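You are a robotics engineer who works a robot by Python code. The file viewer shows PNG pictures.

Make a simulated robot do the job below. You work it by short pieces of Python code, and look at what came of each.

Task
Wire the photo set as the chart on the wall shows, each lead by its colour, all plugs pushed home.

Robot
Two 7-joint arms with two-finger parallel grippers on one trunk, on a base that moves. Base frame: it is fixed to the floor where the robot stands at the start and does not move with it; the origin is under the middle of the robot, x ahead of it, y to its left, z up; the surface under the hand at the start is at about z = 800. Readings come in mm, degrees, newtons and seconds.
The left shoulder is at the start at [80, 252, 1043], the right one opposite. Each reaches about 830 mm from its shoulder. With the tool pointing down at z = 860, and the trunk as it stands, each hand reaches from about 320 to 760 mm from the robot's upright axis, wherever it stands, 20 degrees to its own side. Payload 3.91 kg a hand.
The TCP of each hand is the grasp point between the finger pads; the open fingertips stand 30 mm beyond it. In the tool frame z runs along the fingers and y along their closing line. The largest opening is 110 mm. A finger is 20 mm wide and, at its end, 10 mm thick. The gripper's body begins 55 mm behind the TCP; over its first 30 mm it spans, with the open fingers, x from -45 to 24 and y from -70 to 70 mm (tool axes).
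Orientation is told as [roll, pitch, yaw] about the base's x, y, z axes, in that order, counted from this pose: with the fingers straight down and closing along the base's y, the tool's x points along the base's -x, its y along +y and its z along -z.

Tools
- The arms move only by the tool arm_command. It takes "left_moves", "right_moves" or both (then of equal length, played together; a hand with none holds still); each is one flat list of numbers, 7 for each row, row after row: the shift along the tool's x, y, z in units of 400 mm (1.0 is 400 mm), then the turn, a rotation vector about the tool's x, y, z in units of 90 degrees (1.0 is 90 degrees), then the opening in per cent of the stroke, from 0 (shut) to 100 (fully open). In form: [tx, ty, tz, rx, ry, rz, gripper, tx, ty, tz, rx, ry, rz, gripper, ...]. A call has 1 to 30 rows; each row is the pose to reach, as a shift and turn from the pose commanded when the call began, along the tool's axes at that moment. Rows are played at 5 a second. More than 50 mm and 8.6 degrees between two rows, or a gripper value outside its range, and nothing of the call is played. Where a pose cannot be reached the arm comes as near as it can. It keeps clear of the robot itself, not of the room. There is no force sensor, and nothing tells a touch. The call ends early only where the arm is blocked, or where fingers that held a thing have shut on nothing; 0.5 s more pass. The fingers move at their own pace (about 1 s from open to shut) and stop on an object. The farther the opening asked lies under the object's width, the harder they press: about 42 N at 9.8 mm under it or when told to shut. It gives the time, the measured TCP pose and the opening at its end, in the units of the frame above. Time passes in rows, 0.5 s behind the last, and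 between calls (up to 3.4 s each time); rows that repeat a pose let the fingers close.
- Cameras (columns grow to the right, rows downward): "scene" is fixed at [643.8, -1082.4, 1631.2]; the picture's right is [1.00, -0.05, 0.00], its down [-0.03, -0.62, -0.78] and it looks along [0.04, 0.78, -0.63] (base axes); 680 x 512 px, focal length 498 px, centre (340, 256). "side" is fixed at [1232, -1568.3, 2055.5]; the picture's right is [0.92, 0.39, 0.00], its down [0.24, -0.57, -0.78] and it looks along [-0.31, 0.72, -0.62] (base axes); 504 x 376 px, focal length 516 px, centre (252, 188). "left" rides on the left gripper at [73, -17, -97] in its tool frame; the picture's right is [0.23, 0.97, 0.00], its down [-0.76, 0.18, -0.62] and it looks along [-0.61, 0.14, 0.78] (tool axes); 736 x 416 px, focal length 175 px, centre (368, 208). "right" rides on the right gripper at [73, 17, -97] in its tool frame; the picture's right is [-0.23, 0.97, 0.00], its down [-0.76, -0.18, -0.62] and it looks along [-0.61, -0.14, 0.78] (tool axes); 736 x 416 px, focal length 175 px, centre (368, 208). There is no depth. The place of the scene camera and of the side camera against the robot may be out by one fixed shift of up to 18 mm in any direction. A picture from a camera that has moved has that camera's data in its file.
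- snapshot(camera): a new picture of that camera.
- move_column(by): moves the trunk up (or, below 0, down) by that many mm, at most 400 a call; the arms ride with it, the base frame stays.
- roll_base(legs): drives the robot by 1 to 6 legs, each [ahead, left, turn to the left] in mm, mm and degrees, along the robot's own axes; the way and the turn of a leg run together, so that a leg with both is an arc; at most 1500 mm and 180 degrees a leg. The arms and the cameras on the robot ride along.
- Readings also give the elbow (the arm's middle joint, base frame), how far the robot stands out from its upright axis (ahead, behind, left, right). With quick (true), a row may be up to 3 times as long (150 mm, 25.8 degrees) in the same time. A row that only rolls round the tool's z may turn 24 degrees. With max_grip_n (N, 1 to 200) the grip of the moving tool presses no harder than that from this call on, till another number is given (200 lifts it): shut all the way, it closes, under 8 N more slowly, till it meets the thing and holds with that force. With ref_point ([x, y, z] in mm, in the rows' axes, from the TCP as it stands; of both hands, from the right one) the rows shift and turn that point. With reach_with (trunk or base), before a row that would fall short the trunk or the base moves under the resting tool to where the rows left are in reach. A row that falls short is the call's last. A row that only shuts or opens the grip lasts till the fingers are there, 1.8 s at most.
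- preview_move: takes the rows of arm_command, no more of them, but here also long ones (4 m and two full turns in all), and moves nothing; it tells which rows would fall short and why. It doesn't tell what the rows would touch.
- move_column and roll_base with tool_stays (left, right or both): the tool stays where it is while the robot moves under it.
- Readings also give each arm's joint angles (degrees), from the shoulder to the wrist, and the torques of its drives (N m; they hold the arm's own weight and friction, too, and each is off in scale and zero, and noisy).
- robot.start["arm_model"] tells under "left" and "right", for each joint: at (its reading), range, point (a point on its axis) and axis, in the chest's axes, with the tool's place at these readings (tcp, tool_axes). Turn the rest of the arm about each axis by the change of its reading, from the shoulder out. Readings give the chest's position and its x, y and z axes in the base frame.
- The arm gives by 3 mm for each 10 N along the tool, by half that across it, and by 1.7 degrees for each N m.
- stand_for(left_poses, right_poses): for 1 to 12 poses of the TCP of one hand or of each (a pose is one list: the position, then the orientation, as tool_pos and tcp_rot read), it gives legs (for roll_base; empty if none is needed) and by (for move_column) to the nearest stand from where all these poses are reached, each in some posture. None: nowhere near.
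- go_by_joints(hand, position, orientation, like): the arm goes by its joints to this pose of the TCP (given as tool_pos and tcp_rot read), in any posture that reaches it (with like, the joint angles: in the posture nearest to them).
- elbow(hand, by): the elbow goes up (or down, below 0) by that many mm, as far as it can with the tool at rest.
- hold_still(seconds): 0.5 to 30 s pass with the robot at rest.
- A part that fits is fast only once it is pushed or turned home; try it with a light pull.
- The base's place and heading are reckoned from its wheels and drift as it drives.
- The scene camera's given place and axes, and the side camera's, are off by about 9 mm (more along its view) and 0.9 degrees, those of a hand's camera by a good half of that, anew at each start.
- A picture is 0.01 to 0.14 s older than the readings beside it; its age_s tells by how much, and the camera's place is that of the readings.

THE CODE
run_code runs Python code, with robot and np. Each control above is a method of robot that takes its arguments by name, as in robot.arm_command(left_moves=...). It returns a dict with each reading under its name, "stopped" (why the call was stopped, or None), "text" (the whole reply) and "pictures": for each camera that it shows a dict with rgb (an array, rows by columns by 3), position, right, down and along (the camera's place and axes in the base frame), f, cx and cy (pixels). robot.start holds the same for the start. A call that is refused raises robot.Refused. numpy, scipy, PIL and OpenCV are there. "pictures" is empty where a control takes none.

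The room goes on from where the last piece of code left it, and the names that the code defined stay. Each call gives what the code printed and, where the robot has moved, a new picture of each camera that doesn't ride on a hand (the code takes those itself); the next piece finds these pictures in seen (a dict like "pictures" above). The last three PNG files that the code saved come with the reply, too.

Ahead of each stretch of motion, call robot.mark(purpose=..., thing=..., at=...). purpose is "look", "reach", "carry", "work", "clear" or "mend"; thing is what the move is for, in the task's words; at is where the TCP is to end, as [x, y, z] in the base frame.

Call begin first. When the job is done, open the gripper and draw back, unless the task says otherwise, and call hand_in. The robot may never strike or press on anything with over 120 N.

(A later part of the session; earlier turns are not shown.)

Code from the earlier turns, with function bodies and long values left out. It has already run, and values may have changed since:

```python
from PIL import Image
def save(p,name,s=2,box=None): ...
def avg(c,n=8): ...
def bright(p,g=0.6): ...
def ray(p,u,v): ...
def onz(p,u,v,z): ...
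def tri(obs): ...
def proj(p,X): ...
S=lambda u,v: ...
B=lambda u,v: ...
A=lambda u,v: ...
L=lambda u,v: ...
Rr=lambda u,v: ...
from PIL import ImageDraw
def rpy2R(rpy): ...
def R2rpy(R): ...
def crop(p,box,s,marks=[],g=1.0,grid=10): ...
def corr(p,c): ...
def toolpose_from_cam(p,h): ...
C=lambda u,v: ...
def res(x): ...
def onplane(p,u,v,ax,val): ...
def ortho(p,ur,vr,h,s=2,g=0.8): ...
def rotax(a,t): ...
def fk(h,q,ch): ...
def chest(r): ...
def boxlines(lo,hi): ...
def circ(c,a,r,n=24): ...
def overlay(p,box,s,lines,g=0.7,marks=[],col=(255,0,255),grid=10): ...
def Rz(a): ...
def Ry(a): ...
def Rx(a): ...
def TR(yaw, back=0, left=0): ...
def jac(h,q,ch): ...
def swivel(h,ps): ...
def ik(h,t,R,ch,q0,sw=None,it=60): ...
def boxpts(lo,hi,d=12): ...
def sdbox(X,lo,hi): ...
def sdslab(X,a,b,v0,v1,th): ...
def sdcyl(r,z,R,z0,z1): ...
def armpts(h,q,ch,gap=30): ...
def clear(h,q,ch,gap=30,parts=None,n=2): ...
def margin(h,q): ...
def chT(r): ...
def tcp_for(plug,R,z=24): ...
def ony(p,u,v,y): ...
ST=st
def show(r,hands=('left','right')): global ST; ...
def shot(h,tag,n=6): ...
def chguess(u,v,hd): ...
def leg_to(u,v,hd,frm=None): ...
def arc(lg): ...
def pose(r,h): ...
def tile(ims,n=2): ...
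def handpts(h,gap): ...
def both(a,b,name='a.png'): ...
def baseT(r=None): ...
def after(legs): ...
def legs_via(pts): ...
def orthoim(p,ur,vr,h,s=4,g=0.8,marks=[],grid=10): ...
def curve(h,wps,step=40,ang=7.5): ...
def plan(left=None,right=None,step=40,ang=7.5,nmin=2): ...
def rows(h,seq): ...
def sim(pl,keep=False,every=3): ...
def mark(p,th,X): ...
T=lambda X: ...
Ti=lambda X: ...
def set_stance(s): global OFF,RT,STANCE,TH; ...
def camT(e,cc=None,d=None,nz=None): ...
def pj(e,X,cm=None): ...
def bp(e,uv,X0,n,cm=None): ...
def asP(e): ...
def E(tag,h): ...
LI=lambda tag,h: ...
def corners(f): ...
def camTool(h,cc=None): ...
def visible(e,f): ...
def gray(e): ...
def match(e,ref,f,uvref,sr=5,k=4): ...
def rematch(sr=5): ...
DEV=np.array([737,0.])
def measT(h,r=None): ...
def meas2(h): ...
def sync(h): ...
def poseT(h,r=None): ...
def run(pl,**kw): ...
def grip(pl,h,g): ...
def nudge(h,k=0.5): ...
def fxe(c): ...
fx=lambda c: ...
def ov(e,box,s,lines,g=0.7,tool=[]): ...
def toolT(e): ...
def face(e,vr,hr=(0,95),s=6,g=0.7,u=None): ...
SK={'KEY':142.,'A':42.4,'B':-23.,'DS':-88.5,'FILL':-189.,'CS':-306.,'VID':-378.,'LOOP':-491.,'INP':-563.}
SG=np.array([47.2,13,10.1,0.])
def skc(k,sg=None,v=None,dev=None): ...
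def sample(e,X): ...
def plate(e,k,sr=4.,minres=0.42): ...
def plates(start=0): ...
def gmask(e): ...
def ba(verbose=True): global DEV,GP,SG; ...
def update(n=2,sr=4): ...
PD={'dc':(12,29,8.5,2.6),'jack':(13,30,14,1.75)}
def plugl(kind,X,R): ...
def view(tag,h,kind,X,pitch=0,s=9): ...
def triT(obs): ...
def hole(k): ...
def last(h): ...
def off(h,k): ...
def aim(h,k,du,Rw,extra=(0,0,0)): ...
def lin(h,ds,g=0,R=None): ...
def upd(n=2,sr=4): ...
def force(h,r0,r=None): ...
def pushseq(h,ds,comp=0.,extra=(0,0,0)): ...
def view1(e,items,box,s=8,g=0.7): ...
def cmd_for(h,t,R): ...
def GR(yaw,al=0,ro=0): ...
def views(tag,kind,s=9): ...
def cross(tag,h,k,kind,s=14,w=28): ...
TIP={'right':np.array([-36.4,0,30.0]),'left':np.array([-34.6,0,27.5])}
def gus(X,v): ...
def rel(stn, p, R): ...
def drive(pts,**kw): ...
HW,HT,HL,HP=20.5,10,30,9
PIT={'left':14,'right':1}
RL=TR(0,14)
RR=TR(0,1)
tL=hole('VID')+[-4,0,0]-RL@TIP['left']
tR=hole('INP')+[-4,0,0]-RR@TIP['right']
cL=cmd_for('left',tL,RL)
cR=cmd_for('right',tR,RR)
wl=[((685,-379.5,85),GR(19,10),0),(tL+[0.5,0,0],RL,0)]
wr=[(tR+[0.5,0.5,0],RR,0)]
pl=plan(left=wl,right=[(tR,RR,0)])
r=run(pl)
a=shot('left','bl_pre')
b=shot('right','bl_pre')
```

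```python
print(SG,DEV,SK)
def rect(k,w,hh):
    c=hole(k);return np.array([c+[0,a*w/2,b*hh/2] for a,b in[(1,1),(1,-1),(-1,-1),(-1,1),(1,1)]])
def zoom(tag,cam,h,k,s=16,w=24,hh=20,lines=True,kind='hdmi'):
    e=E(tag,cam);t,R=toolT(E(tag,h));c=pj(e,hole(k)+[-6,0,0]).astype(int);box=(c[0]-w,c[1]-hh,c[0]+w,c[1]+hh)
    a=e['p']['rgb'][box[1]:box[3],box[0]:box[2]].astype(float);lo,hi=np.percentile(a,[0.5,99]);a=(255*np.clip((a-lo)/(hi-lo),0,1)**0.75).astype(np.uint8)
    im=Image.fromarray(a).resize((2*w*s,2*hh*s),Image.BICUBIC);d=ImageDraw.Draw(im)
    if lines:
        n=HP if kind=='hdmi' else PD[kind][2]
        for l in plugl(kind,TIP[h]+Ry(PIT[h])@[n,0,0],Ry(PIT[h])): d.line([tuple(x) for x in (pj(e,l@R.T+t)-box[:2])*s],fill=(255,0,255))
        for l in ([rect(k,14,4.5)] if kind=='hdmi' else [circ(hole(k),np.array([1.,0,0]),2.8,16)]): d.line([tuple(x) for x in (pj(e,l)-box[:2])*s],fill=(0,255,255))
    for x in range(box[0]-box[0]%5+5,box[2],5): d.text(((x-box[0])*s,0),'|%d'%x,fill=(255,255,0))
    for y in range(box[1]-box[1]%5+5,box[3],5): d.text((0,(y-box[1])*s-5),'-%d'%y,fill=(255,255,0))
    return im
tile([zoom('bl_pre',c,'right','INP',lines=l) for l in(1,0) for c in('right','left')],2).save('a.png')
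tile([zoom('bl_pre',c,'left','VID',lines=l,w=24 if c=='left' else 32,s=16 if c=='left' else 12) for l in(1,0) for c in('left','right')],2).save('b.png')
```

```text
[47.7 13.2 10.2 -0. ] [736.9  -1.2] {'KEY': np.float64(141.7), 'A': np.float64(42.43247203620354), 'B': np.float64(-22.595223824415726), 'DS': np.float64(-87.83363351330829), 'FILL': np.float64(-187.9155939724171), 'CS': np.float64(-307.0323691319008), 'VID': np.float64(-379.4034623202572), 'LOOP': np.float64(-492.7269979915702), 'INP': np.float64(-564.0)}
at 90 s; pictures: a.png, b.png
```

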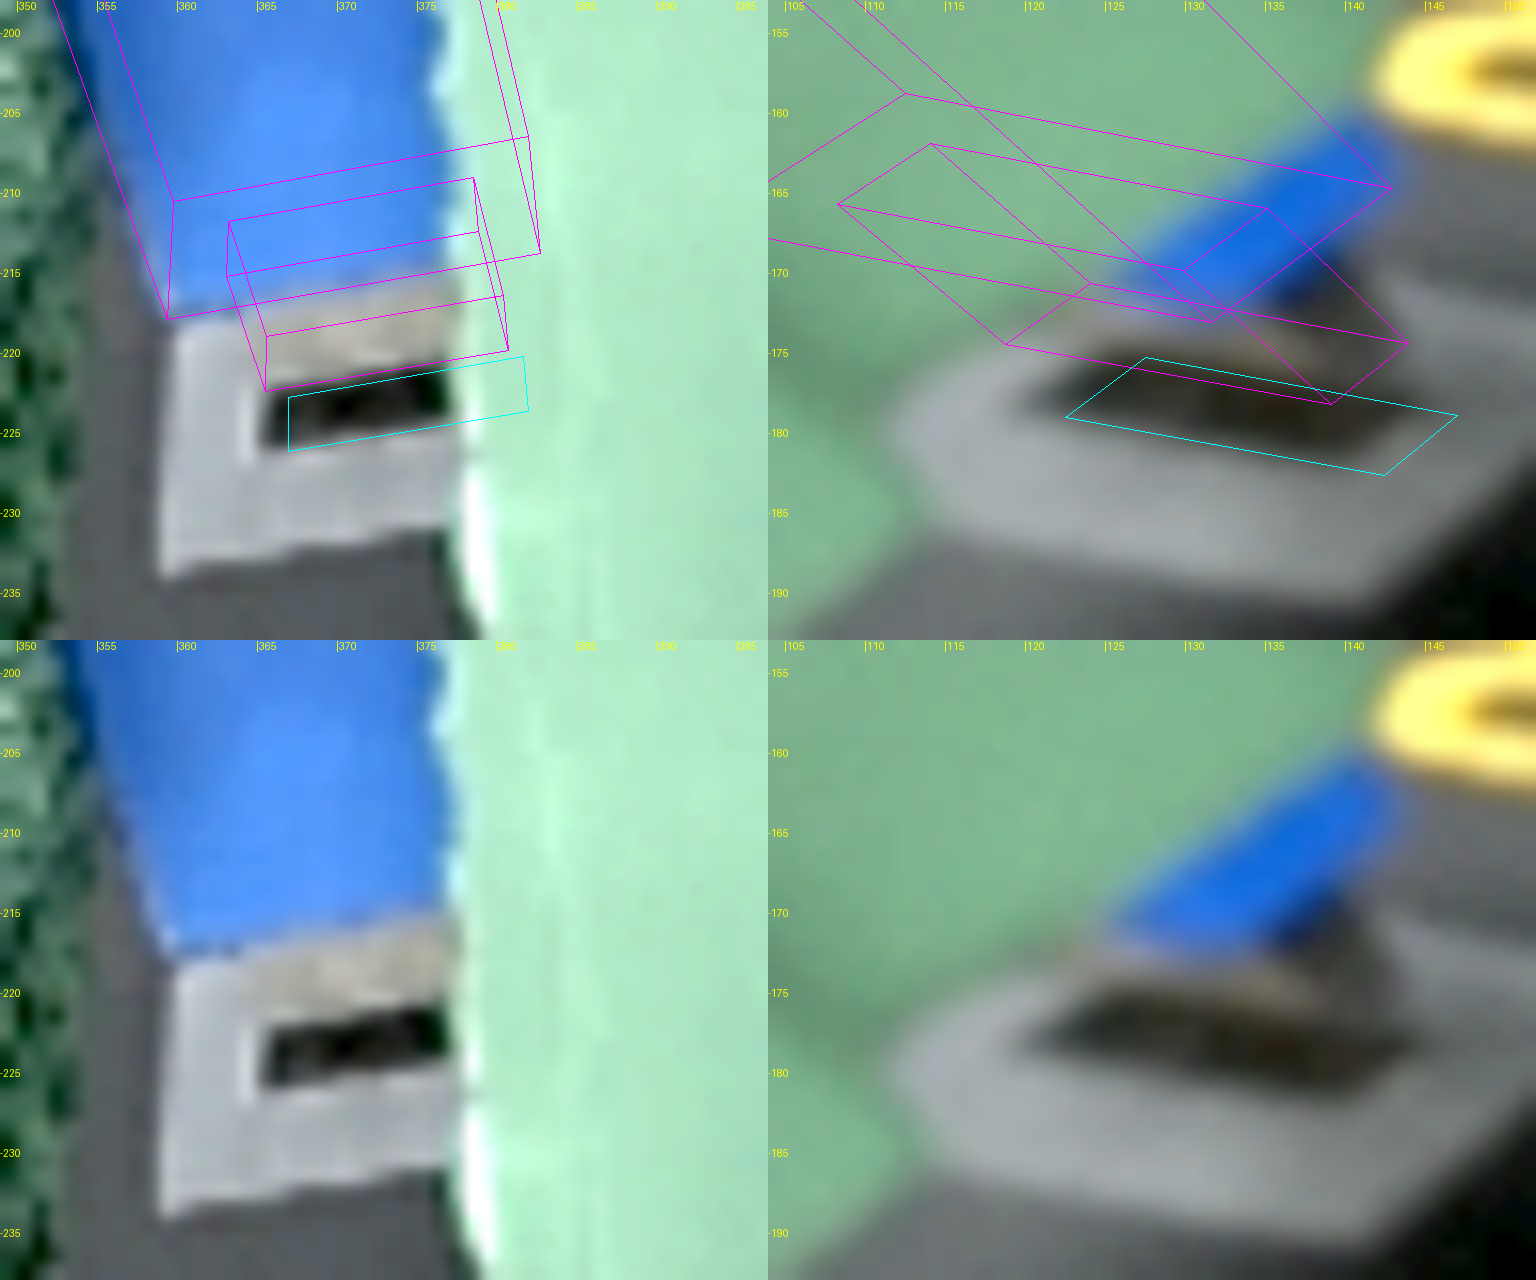

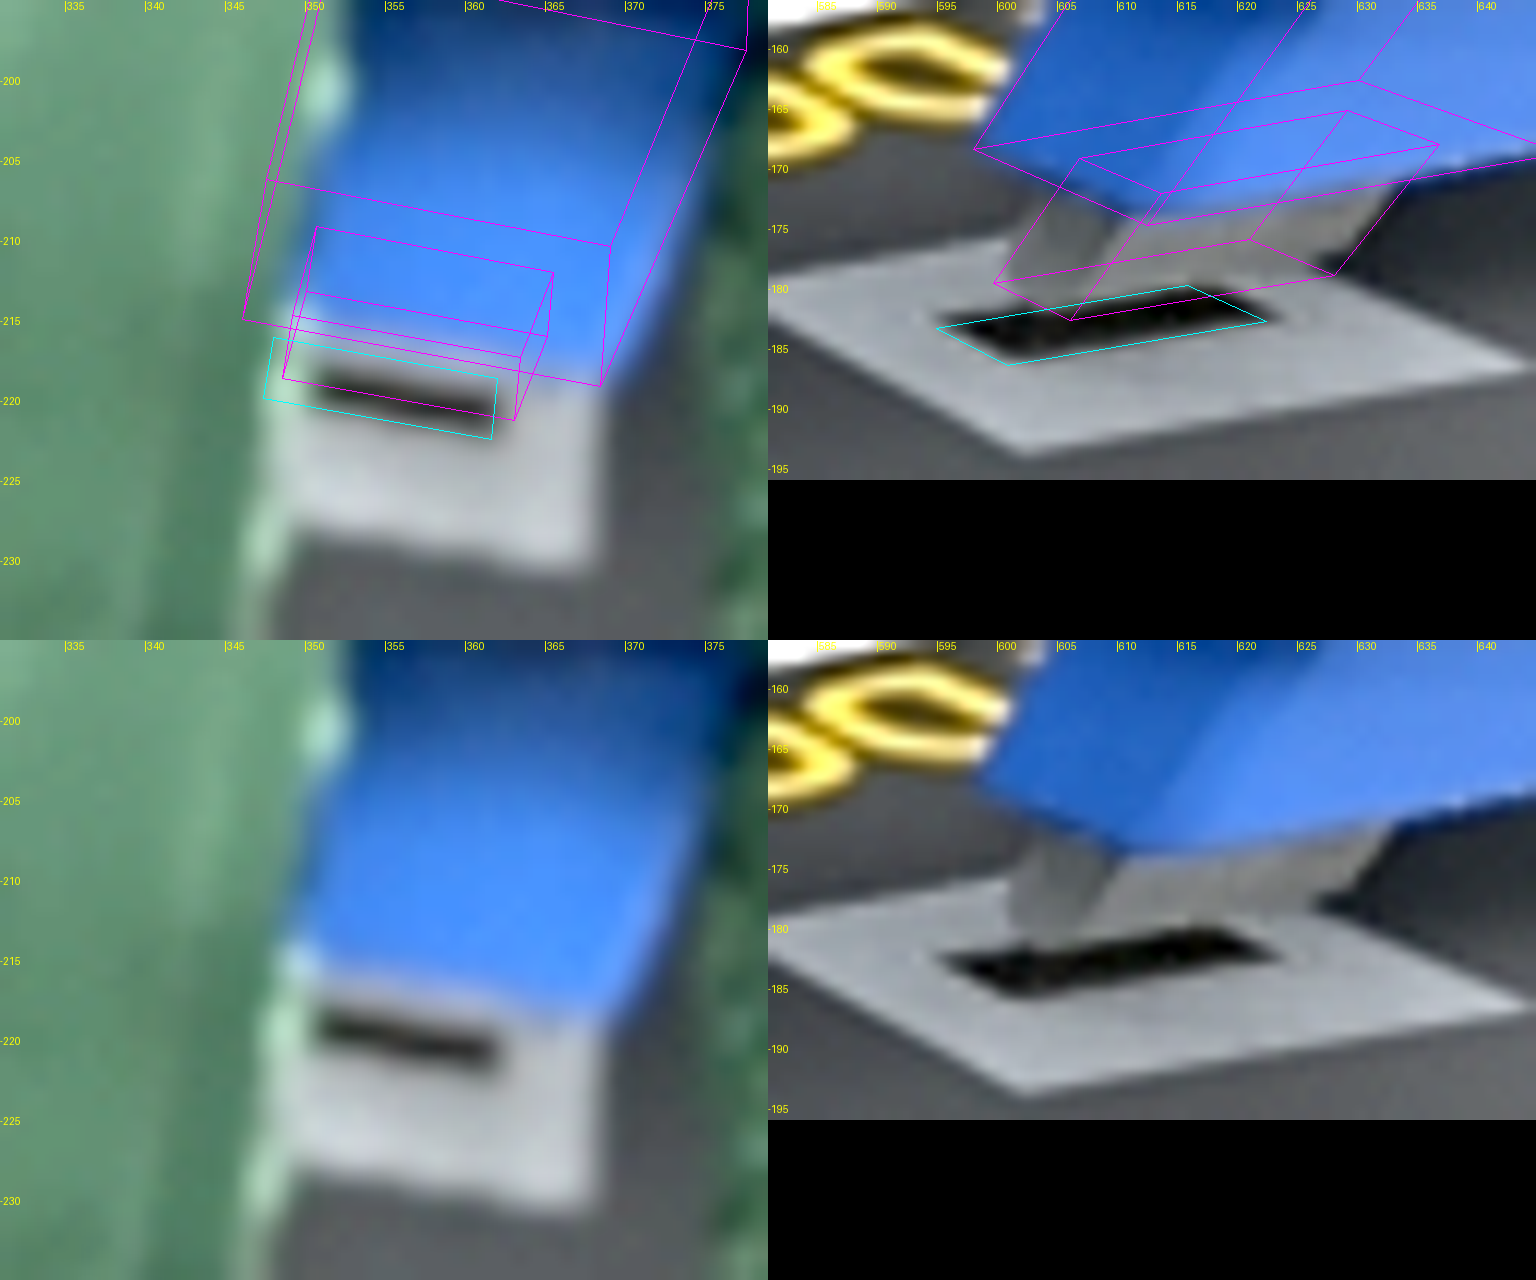

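```python
SK['INP']=-565.4
TIP['right']=np.array([-31.2,-0.1,27.3]);TIP['left']=TIP['left']+[0.1,0.15,0.55]
print(off('left','VID'),off('right','INP'))
aL=aim('left','VID',-1.5,RL);aR=aim('right','INP',-1.5,RR)
mark('work','blue lead plugs into camera VIDEO and monitor INPUT',hole('VID')+[9,0,0]-RL@TIP['left'])
r=run({'left':[(*aL,0)],'right':[(*aR,0)]})
a=shot('left','bl_a');b=shot('right','bl_a');upd(2,4);F0=ST
print(off('left','VID'),off('right','INP'),SK['INP'])
tile([zoom('bl_a',c,'right','INP',lines=l) for l in(1,0) for c in('right','left')],2).save('a.png')
tile([zoom('bl_a',c,'left','VID',lines=l,w=24 if c=='left' else 32,s=16 if c=='left' else 12) for l in(1,0) for c in('left','right')],2).save('b.png')
```

```text
[-3.6  0.9  0.2] [-3.5  1.  -1.8]
t 90.8 stopped None base [344.7, -290.2, 3.4] trunk [-416.0, 99.0] chest [ 281.3 -395.1  359.3] pitch 25.3
  left [ 693.  -380.1   72. ] [  0.2 -13.8  -0.3] gap 19.9 q [ 134.   22. -129.  119. -104.   59.  -67.] sw 33 [(14, 'box', 'lens'), (14, 'wrist', 'board')]
  right [ 704.9 -564.3   73.8] [ 0.1 -0.8 -0. ] gap 19.6 q [ 119.   20. -109.   95.  -89.   71. -119.] sw 15 [(16, 'box', 'mon'), (21, 'fing', 'dev')]
   err [ 1.2  0.6 -1.2  0.1 -0.1 -0.4] [ 0.4  0.6 -0.8  0.1 -0.1 -0.4] tq [13.62, 0.11, 6.47, -1.38, -0.34, 0.21, 0.01]
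   err [ 0.9  1.1 -1.6  0.1  0.3  0. ] [1.3 0.8 0.2 0.  0.2 0. ] tq [18.61, -0.76, 7.49, -0.46, -0.05, -0.06, 0.0]
["left joints allow a turn about the tool's z of: [110.0, -250.0]", "right joints allow a turn about the tool's z of: [290.0, -50.0]"]
left tool [ 692.1 -380.8   73.2] [  0.1 -13.8  -0.2] cmd [ 691.7 -380.9   73.2] n 23 med 0.09 ['FILL', 'LOOP']
right tool [ 704.9 -565.3   74.9] [ 0.  -0.9 -0. ] cmd [ 703.9 -565.6   75.4] n 9 med 0.09 ['LOOP']
[-1.1 -1.3 -0.5] [-1.  -0.   0.4] -565.4
at 91 s; pictures: scene, side, a.png, b.png
```

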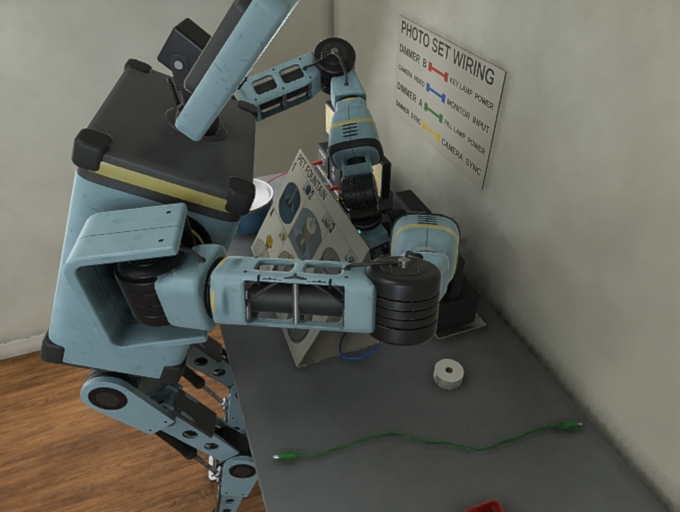

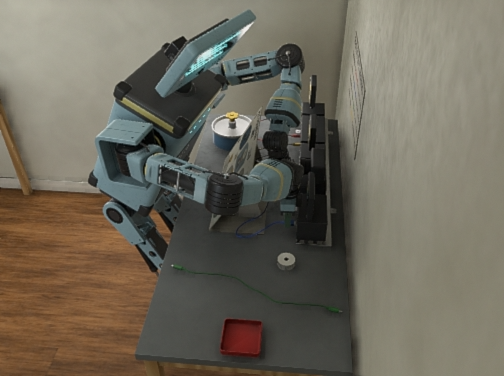

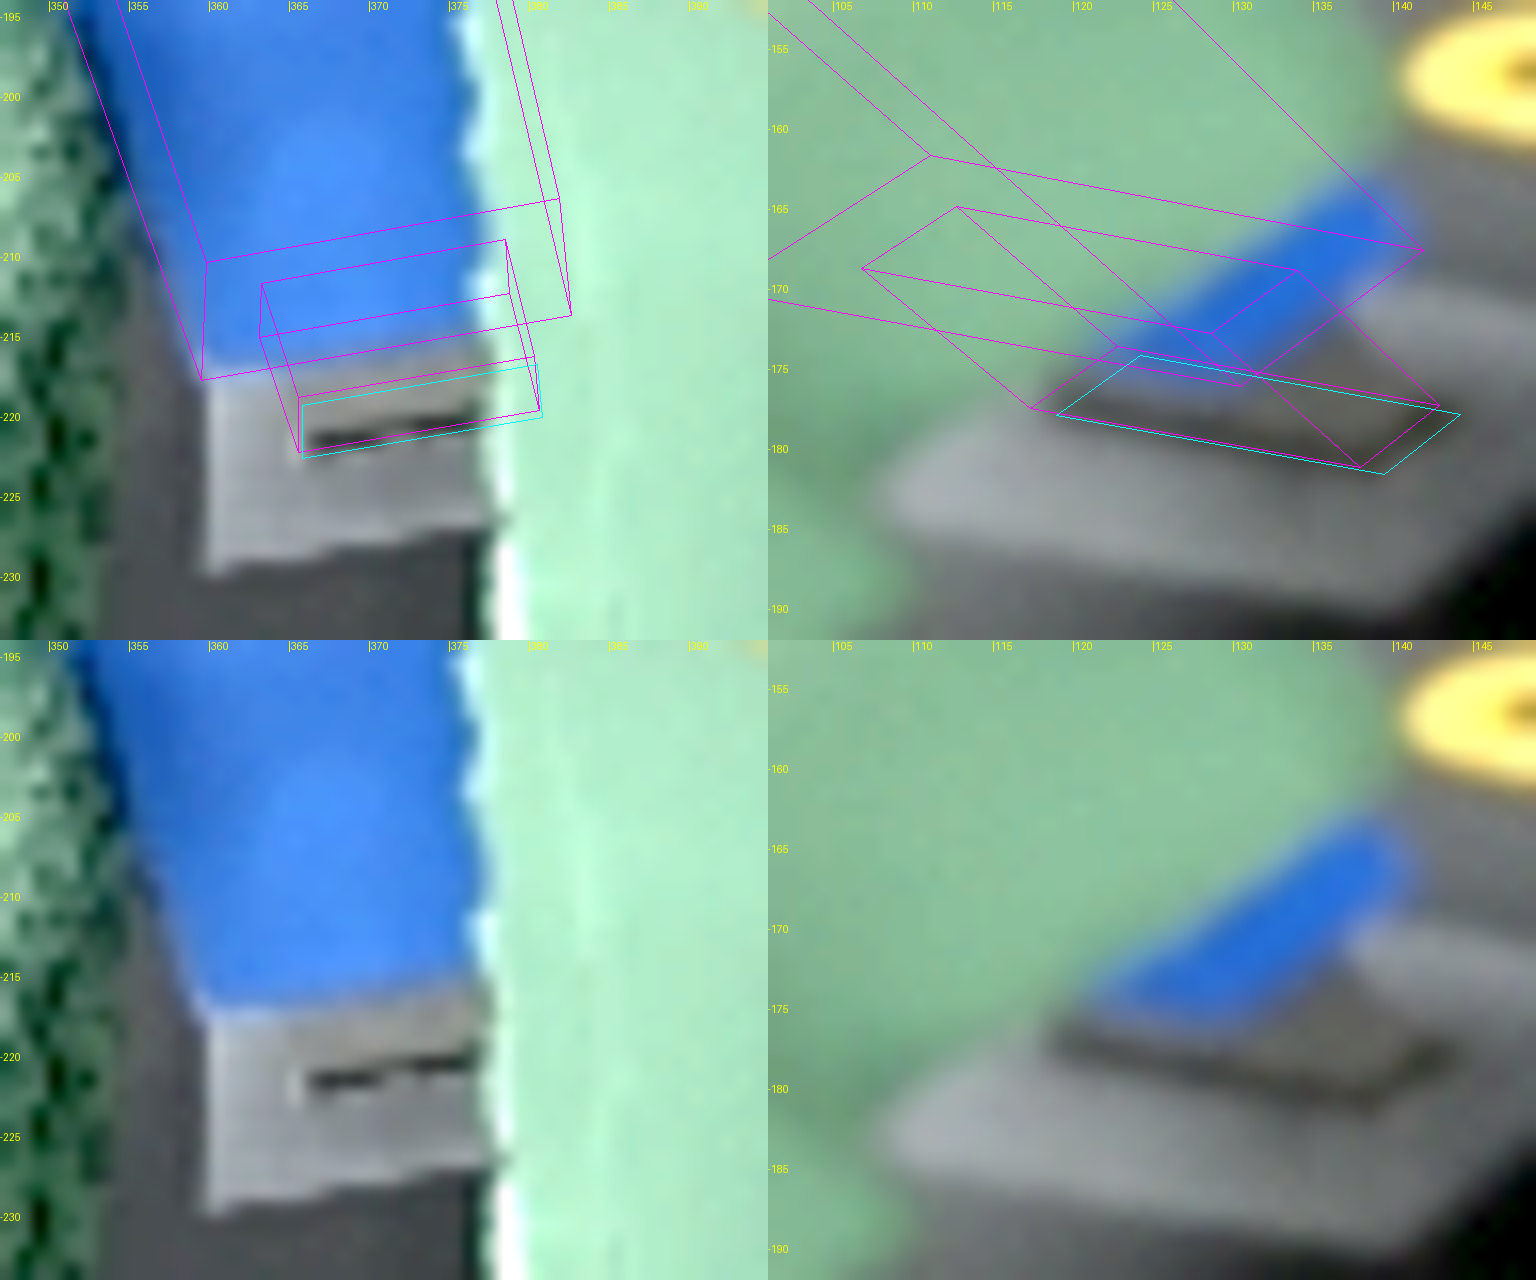

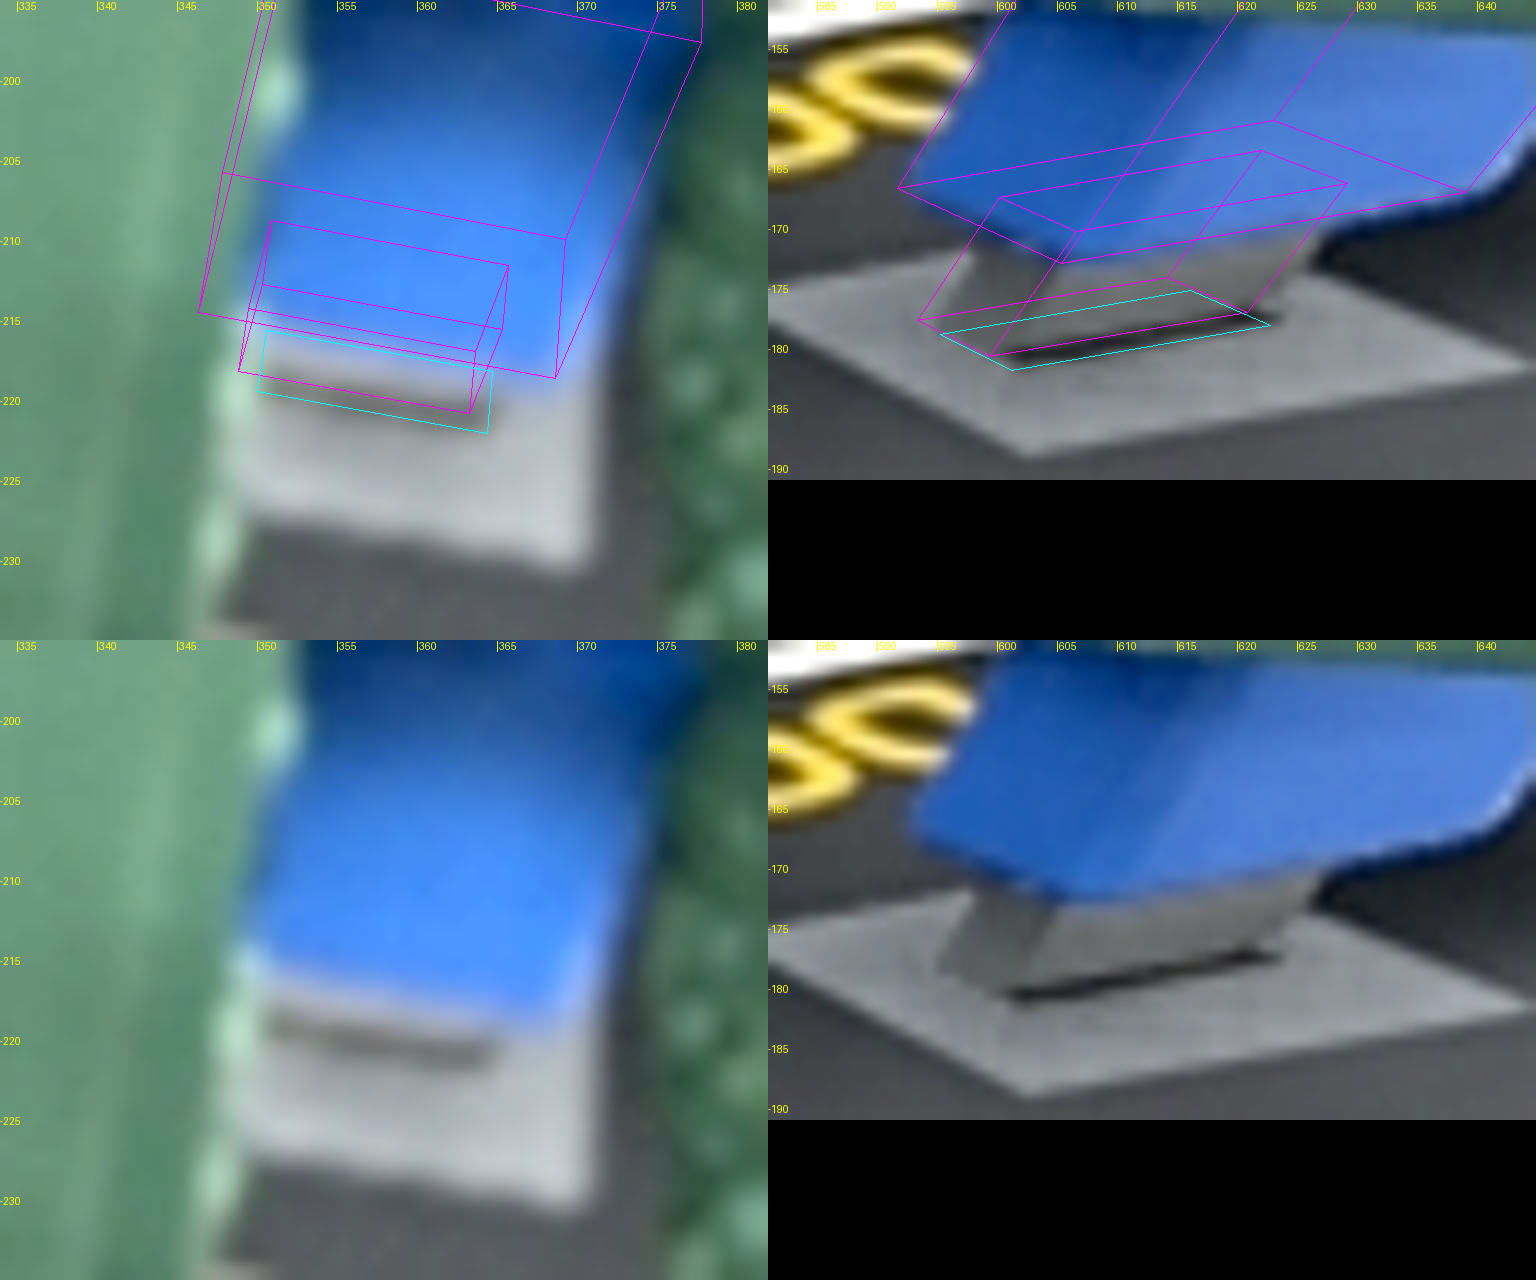

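```python
ds=[0.3,1.2,3,5.5,8]
r=run({'left':pushseq('left',ds,0.3,(0,0.9,0.2)),'right':pushseq('right',ds,0.3,(0,0.1,-0.2))})
a=shot('left','bl_b');b=shot('right','bl_b');upd(2,4)
print(off('left','VID'),off('right','INP'),force('left',F0),force('right',F0))
tile([zoom('bl_b',c,'right','INP') for c in('right','left')]+[zoom('bl_b',c,'left','VID',w=24 if c=='left' else 32,s=16 if c=='left' else 12) for c in('left','right')],2).save('b.png')
```

```text
t 92.2 stopped None base [344.6, -290.2, 3.4] trunk [-416.0, 99.0] chest [ 279.7 -394.7  361.6] pitch 24.9
  left [ 696.  -379.8   73.8] [  0.1 -13.7   0. ] gap 19.9 q [ 131.   24. -126.  118. -105.   62.  -69.] sw 29 [(11, 'box', 'lens'), (17, 'fore', 'board')]
  right [ 709.1 -564.2   73.5] [-0.1 -0.7  0. ] gap 19.6 q [ 118.   19. -109.   93.  -89.   71. -120.] sw 15 [(11, 'box', 'mon'), (16, 'fing', 'dev')]
   err [-3.6  0.3  0.6  0.   0.3 -0.1] [-4.5  0.6 -0.7 -0.   0.3 -0.3] tq [15.8, 1.61, 6.98, -4.06, -1.54, 1.09, 0.07]
   err [-2.7  1.2 -1.6 -0.1  0.7  0. ] [-3.2  1.6  0.  -0.1  0.6  0.1] tq [21.25, -0.74, 9.43, -2.76, -1.26, -0.85, -0.02]
["left joints allow a turn about the tool's z of: [110.0, -250.0]", "right joints allow a turn about the tool's z of: [290.0, -50.0]"]
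left tool [ 695.  -379.4   73.3] [  0.1 -13.8  -0.1] cmd [ 699.5 -380.1   73.2] n 23 med 0.13 ['FILL', 'LOOP']
right tool [ 708.8 -564.6   74.9] [-0.1 -0.8  0. ] cmd [ 711.6 -565.5   75.1] n 9 med 0.09 ['LOOP']
[ 1.8  0.1 -0.5] [3.  0.7 0.4] [6.6 1.3 2.8] [6.9 0.3 1.9]
at 92 s; pictures: scene, side, b.png
```

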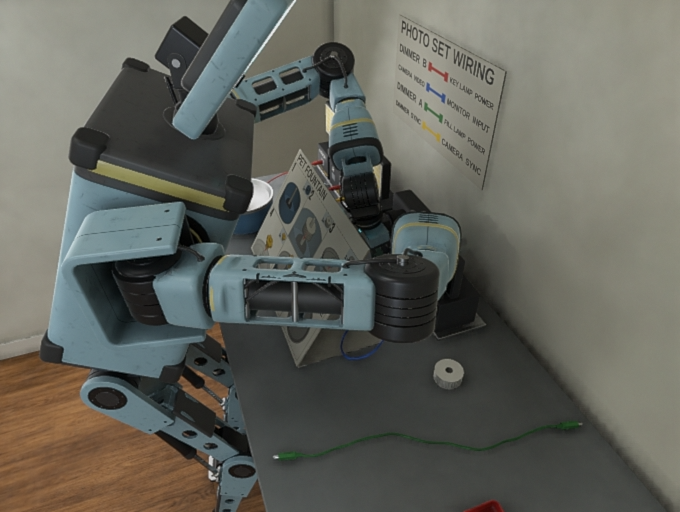

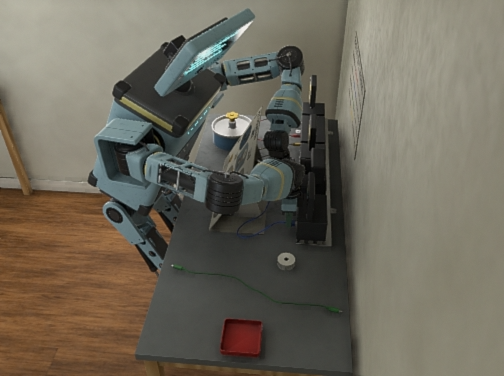

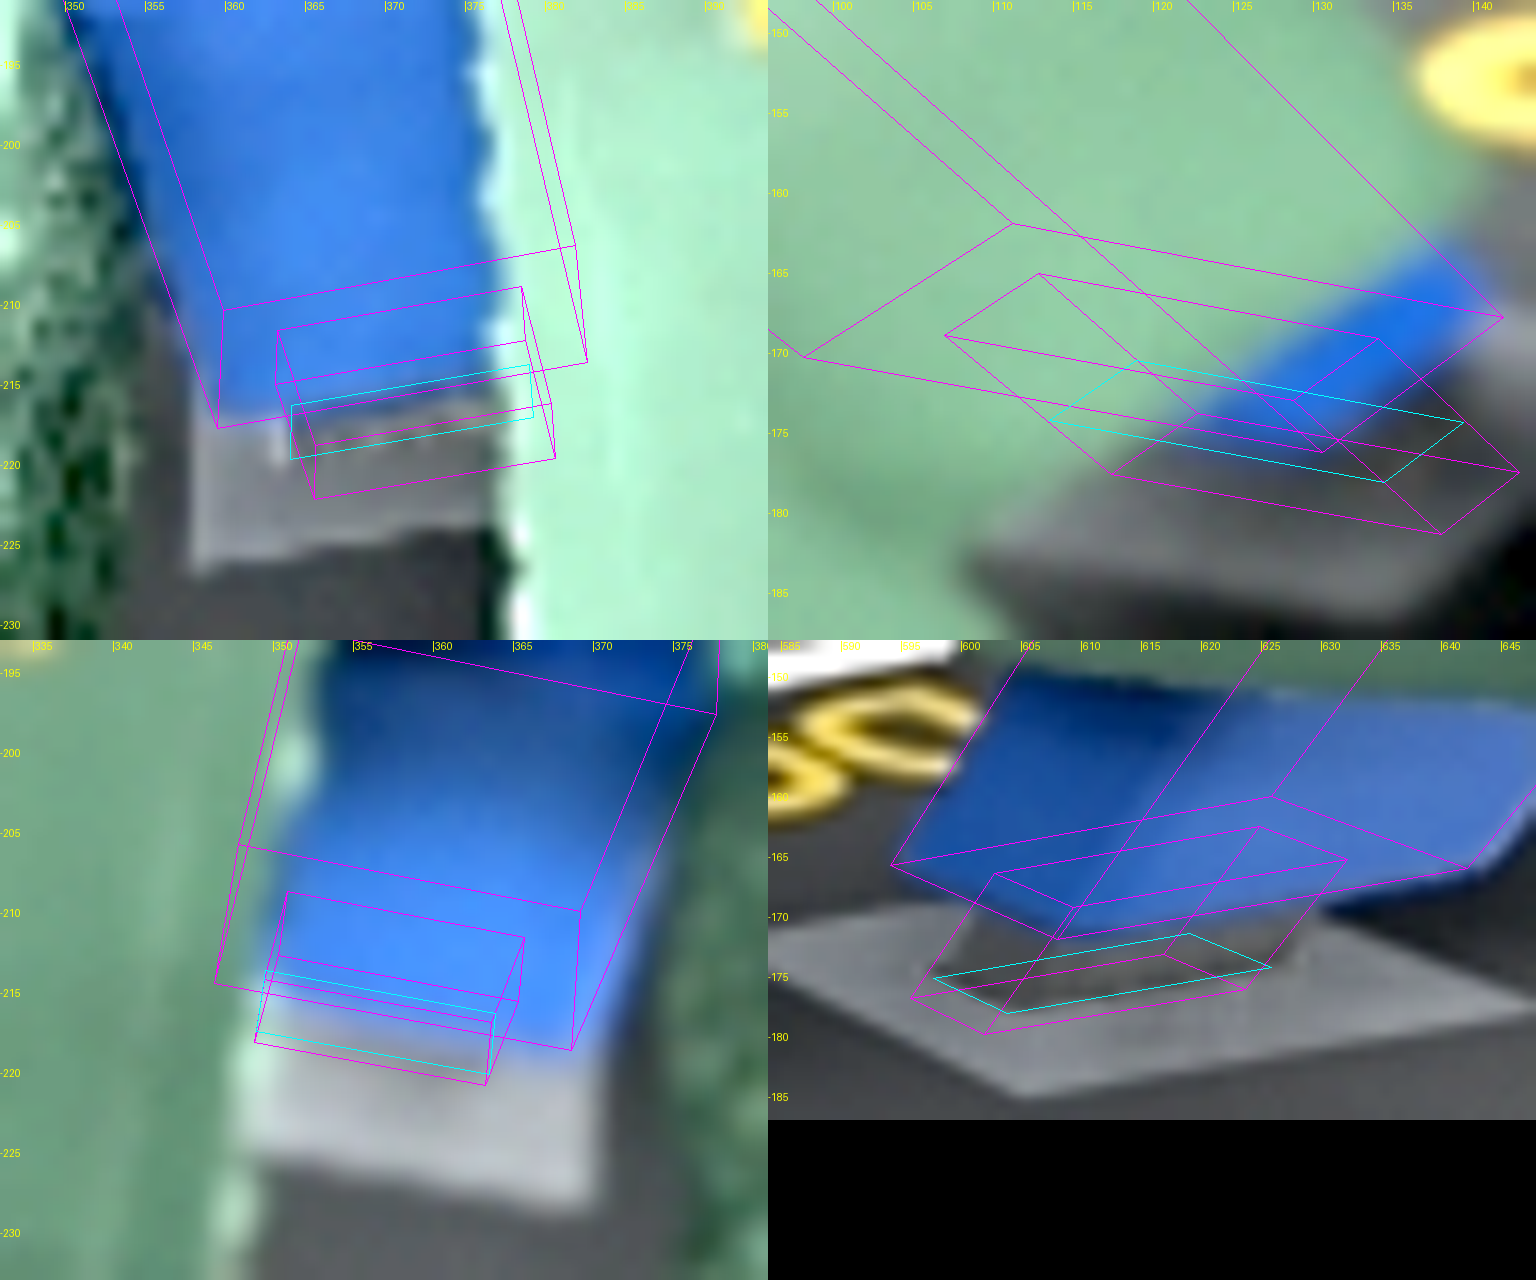

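```python
ds=[3,6,9,11.5,13.5]
r=run({'left':pushseq('left',ds,1.0,(0,0,0)),'right':pushseq('right',ds,1.2,(0,-0.3,-0.2))})
a=shot('left','bl_c');b=shot('right','bl_c');upd(2,4)
print(off('left','VID'),off('right','INP'),force('left',F0),force('right',F0))
tile([zoom('bl_c',c,'right','INP') for c in('right','left')]+[zoom('bl_c',c,'left','VID',w=24 if c=='left' else 32,s=16 if c=='left' else 12) for c in('left','right')],2).save('b.png')
```

```text
t 93.5 stopped None base [344.4, -290.3, 3.4] trunk [-416.0, 99.0] chest [ 276.4 -395.7  362.9] pitch 24.8
  left [ 701.9 -379.    73.4] [  0.4 -13.7  -0.3] gap 19.6 q [ 131.   24. -126.  116. -104.   62.  -71.] sw 30 [(4, 'box', 'lens'), (18, 'fing', 'dev')]
  right [ 714.3 -563.    73.8] [-0.4 -1.4  0.2] gap 19.7 q [ 118.   18. -109.   91.  -89.   71. -121.] sw 15 [(6, 'box', 'mon'), (12, 'fing', 'dev')]
   err [-10.6   1.1   1.    0.3   1.3  -0.4] [-11.2   0.7   0.5   0.3   1.2  -0.3] tq [18.73, 2.68, 7.46, -9.5, -3.49, 1.39, 0.03]
   err [-10.3   2.8  -0.4  -0.4   1.2   0.2] [-11.2   1.7   1.6  -0.4   1.2   0.1] tq [24.62, 0.77, 11.0, -6.69, -3.43, -2.83, 0.1]
["left joints allow a turn about the tool's z of: [100.0, -270.0]", "right joints allow a turn about the tool's z of: [290.0, -50.0]"]
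left tool [ 701.3 -379.4   73.4] [  0.4 -13.8  -0.3] cmd [ 712.4 -380.2   72.4] n 23 med 0.13 ['FILL', 'LOOP']
right tool [ 713.6 -564.5   74.7] [-0.4 -1.4  0.1] cmd [ 724.5 -565.9   74.2] n 10 med 0.08 ['LOOP']
[ 8.2  0.1 -0.4] [8.1 0.6 0.6] [18.2 -0.7  1. ] [21.   2.1 -0.7]
at 94 s; pictures: scene, side, b.png
```

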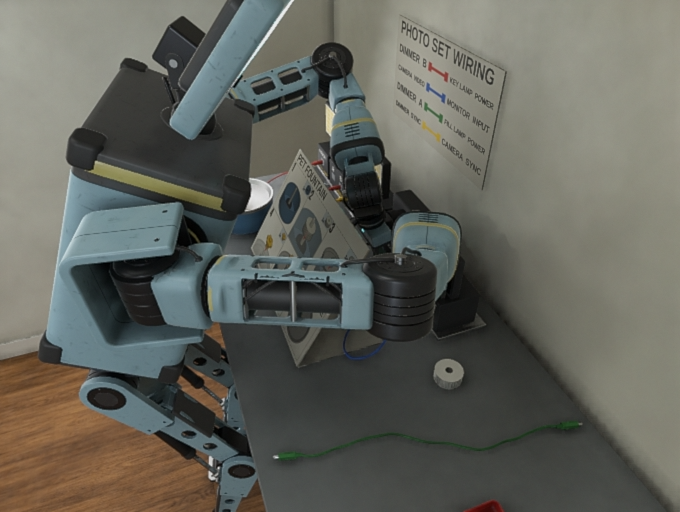

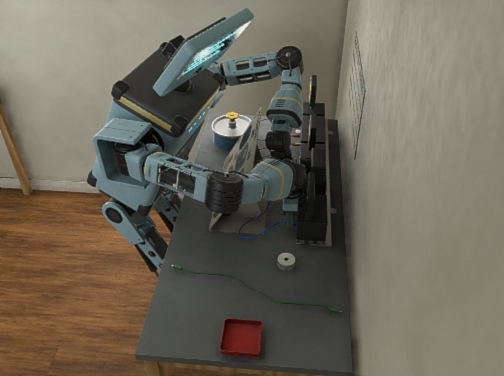

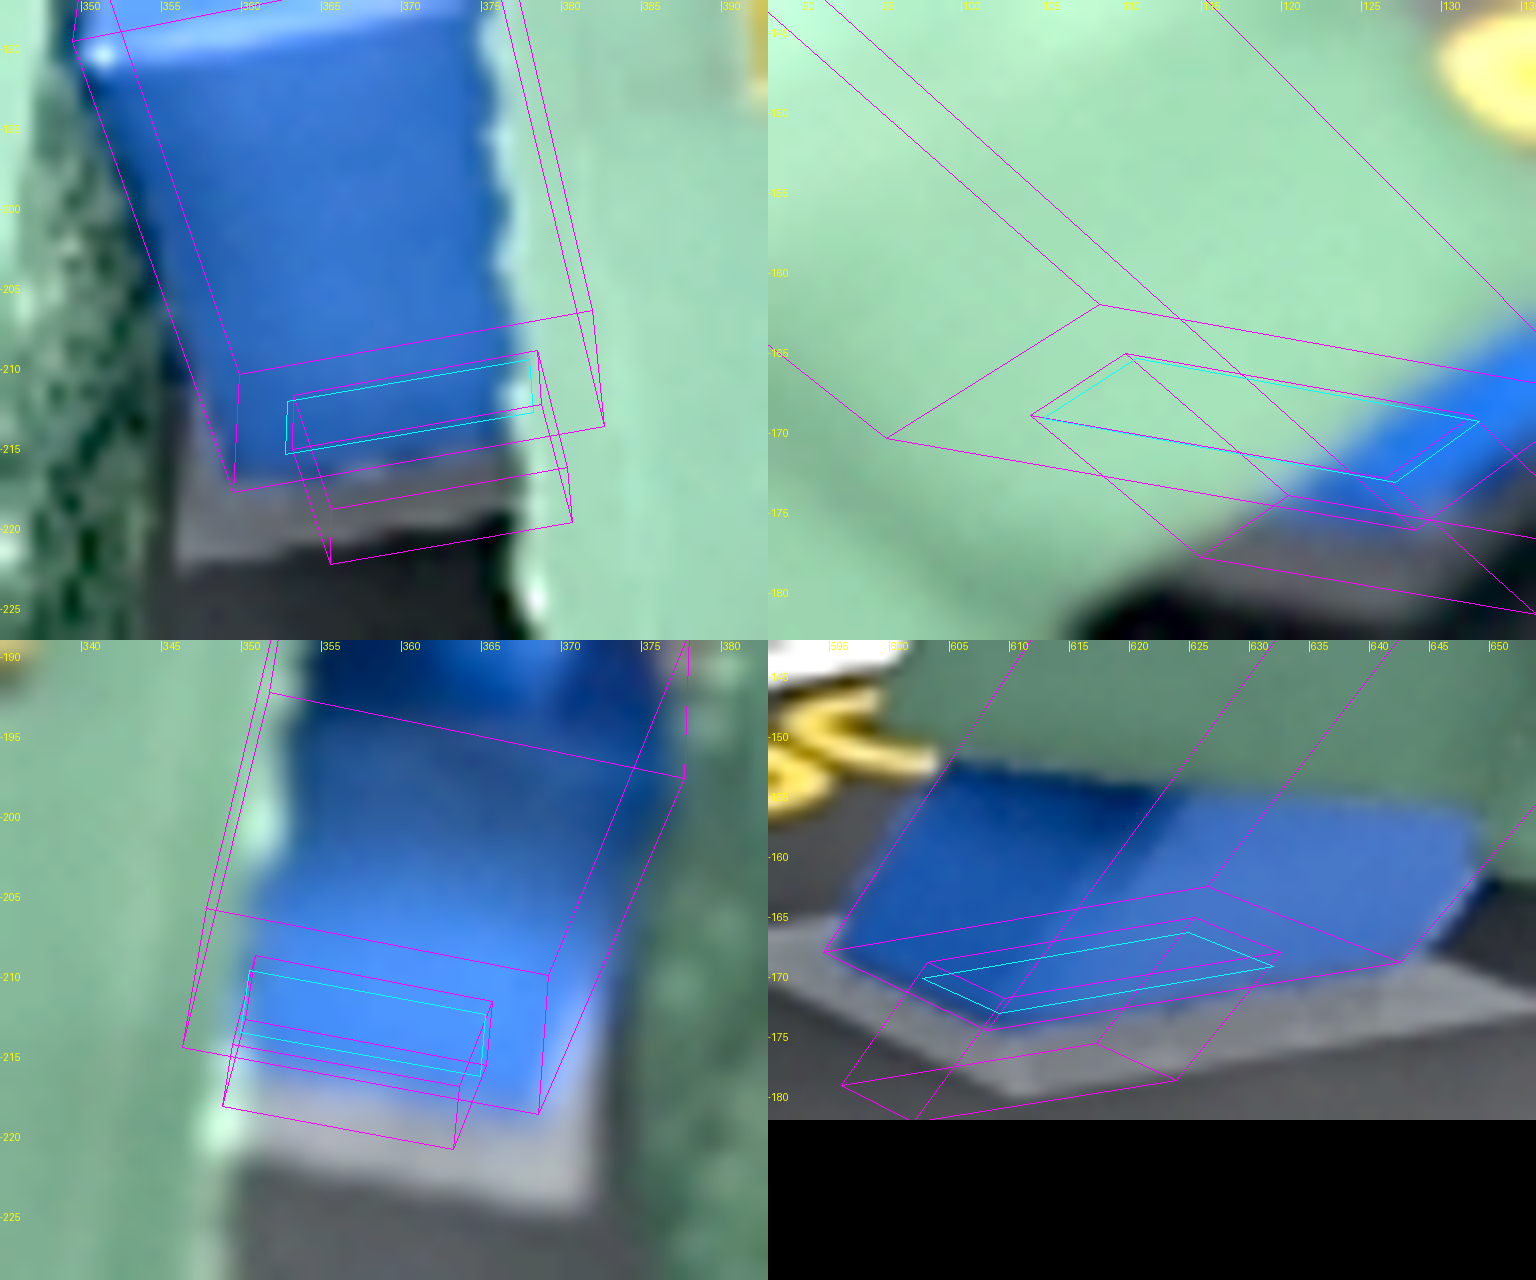

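```python
ds=[2.5,5]
r=run({'left':pushseq('left',ds,0.7,(0,0,0)),'right':pushseq('right',ds,0.4,(0,0,0))})
a=shot('left','bl_d');b=shot('right','bl_d');upd(2,4)
print(off('left','VID'),off('right','INP'),force('left',F0),force('right',F0))
tile([zoom('bl_d',c,'right','INP') for c in('right','left')]+[zoom('bl_d',c,'left','VID',w=24 if c=='left' else 32,s=16 if c=='left' else 12) for c in('left','right')],2).save('b.png')
both(a,b)
```

```text
t 94.4 stopped None base [344.4, -290.3, 3.4] trunk [-416.0, 99.0] chest [ 274.3 -394.3  363.6] pitch 24.7
  left [ 702.  -378.8   73.5] [  0.3 -13.8  -0.3] gap 19.6 q [ 130.   24. -126.  116. -105.   61.  -71.] sw 30 [(4, 'box', 'lens'), (18, 'fing', 'dev')]
  right [ 714.6 -563.3   74. ] [-0.3 -0.8  0.1] gap 19.7 q [ 117.   18. -109.   90.  -88.   72. -122.] sw 15 [(6, 'box', 'mon'), (12, 'fing', 'dev')]
   err [-15.1   1.5   1.6   0.2   1.9  -0.4] [-15.2   0.9   1.6   0.1   1.9  -0.5] tq [21.24, 5.41, 7.12, -12.75, -4.98, 2.31, 0.06]
   err [-14.7   2.7   0.   -0.3   2.2   0.1] [-16.1   1.5   0.7  -0.3   2.2   0.3] tq [28.37, 2.04, 11.78, -10.47, -5.5, -4.22, -0.07]
["left joints allow a turn about the tool's z of: [100.0, -280.0]", "right joints allow a turn about the tool's z of: [290.0, -50.0]"]
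left tool [ 701.5 -379.2   73.4] [  0.2 -13.8  -0.4] cmd [ 717.1 -380.3   71.8] n 27 med 0.09 ['FILL', 'LOOP']
right tool [ 714.  -564.6   74.8] [-0.3 -0.8  0.2] cmd [ 729.4 -566.    74. ] n 11 med 0.08 ['LOOP']
[ 8.5  0.2 -0.5] [8.4 0.6 0.3] [27.   0.9  1.9] [33.2  1.7 -2.3]
at 94 s; pictures: scene, side, b.png, a.png
```

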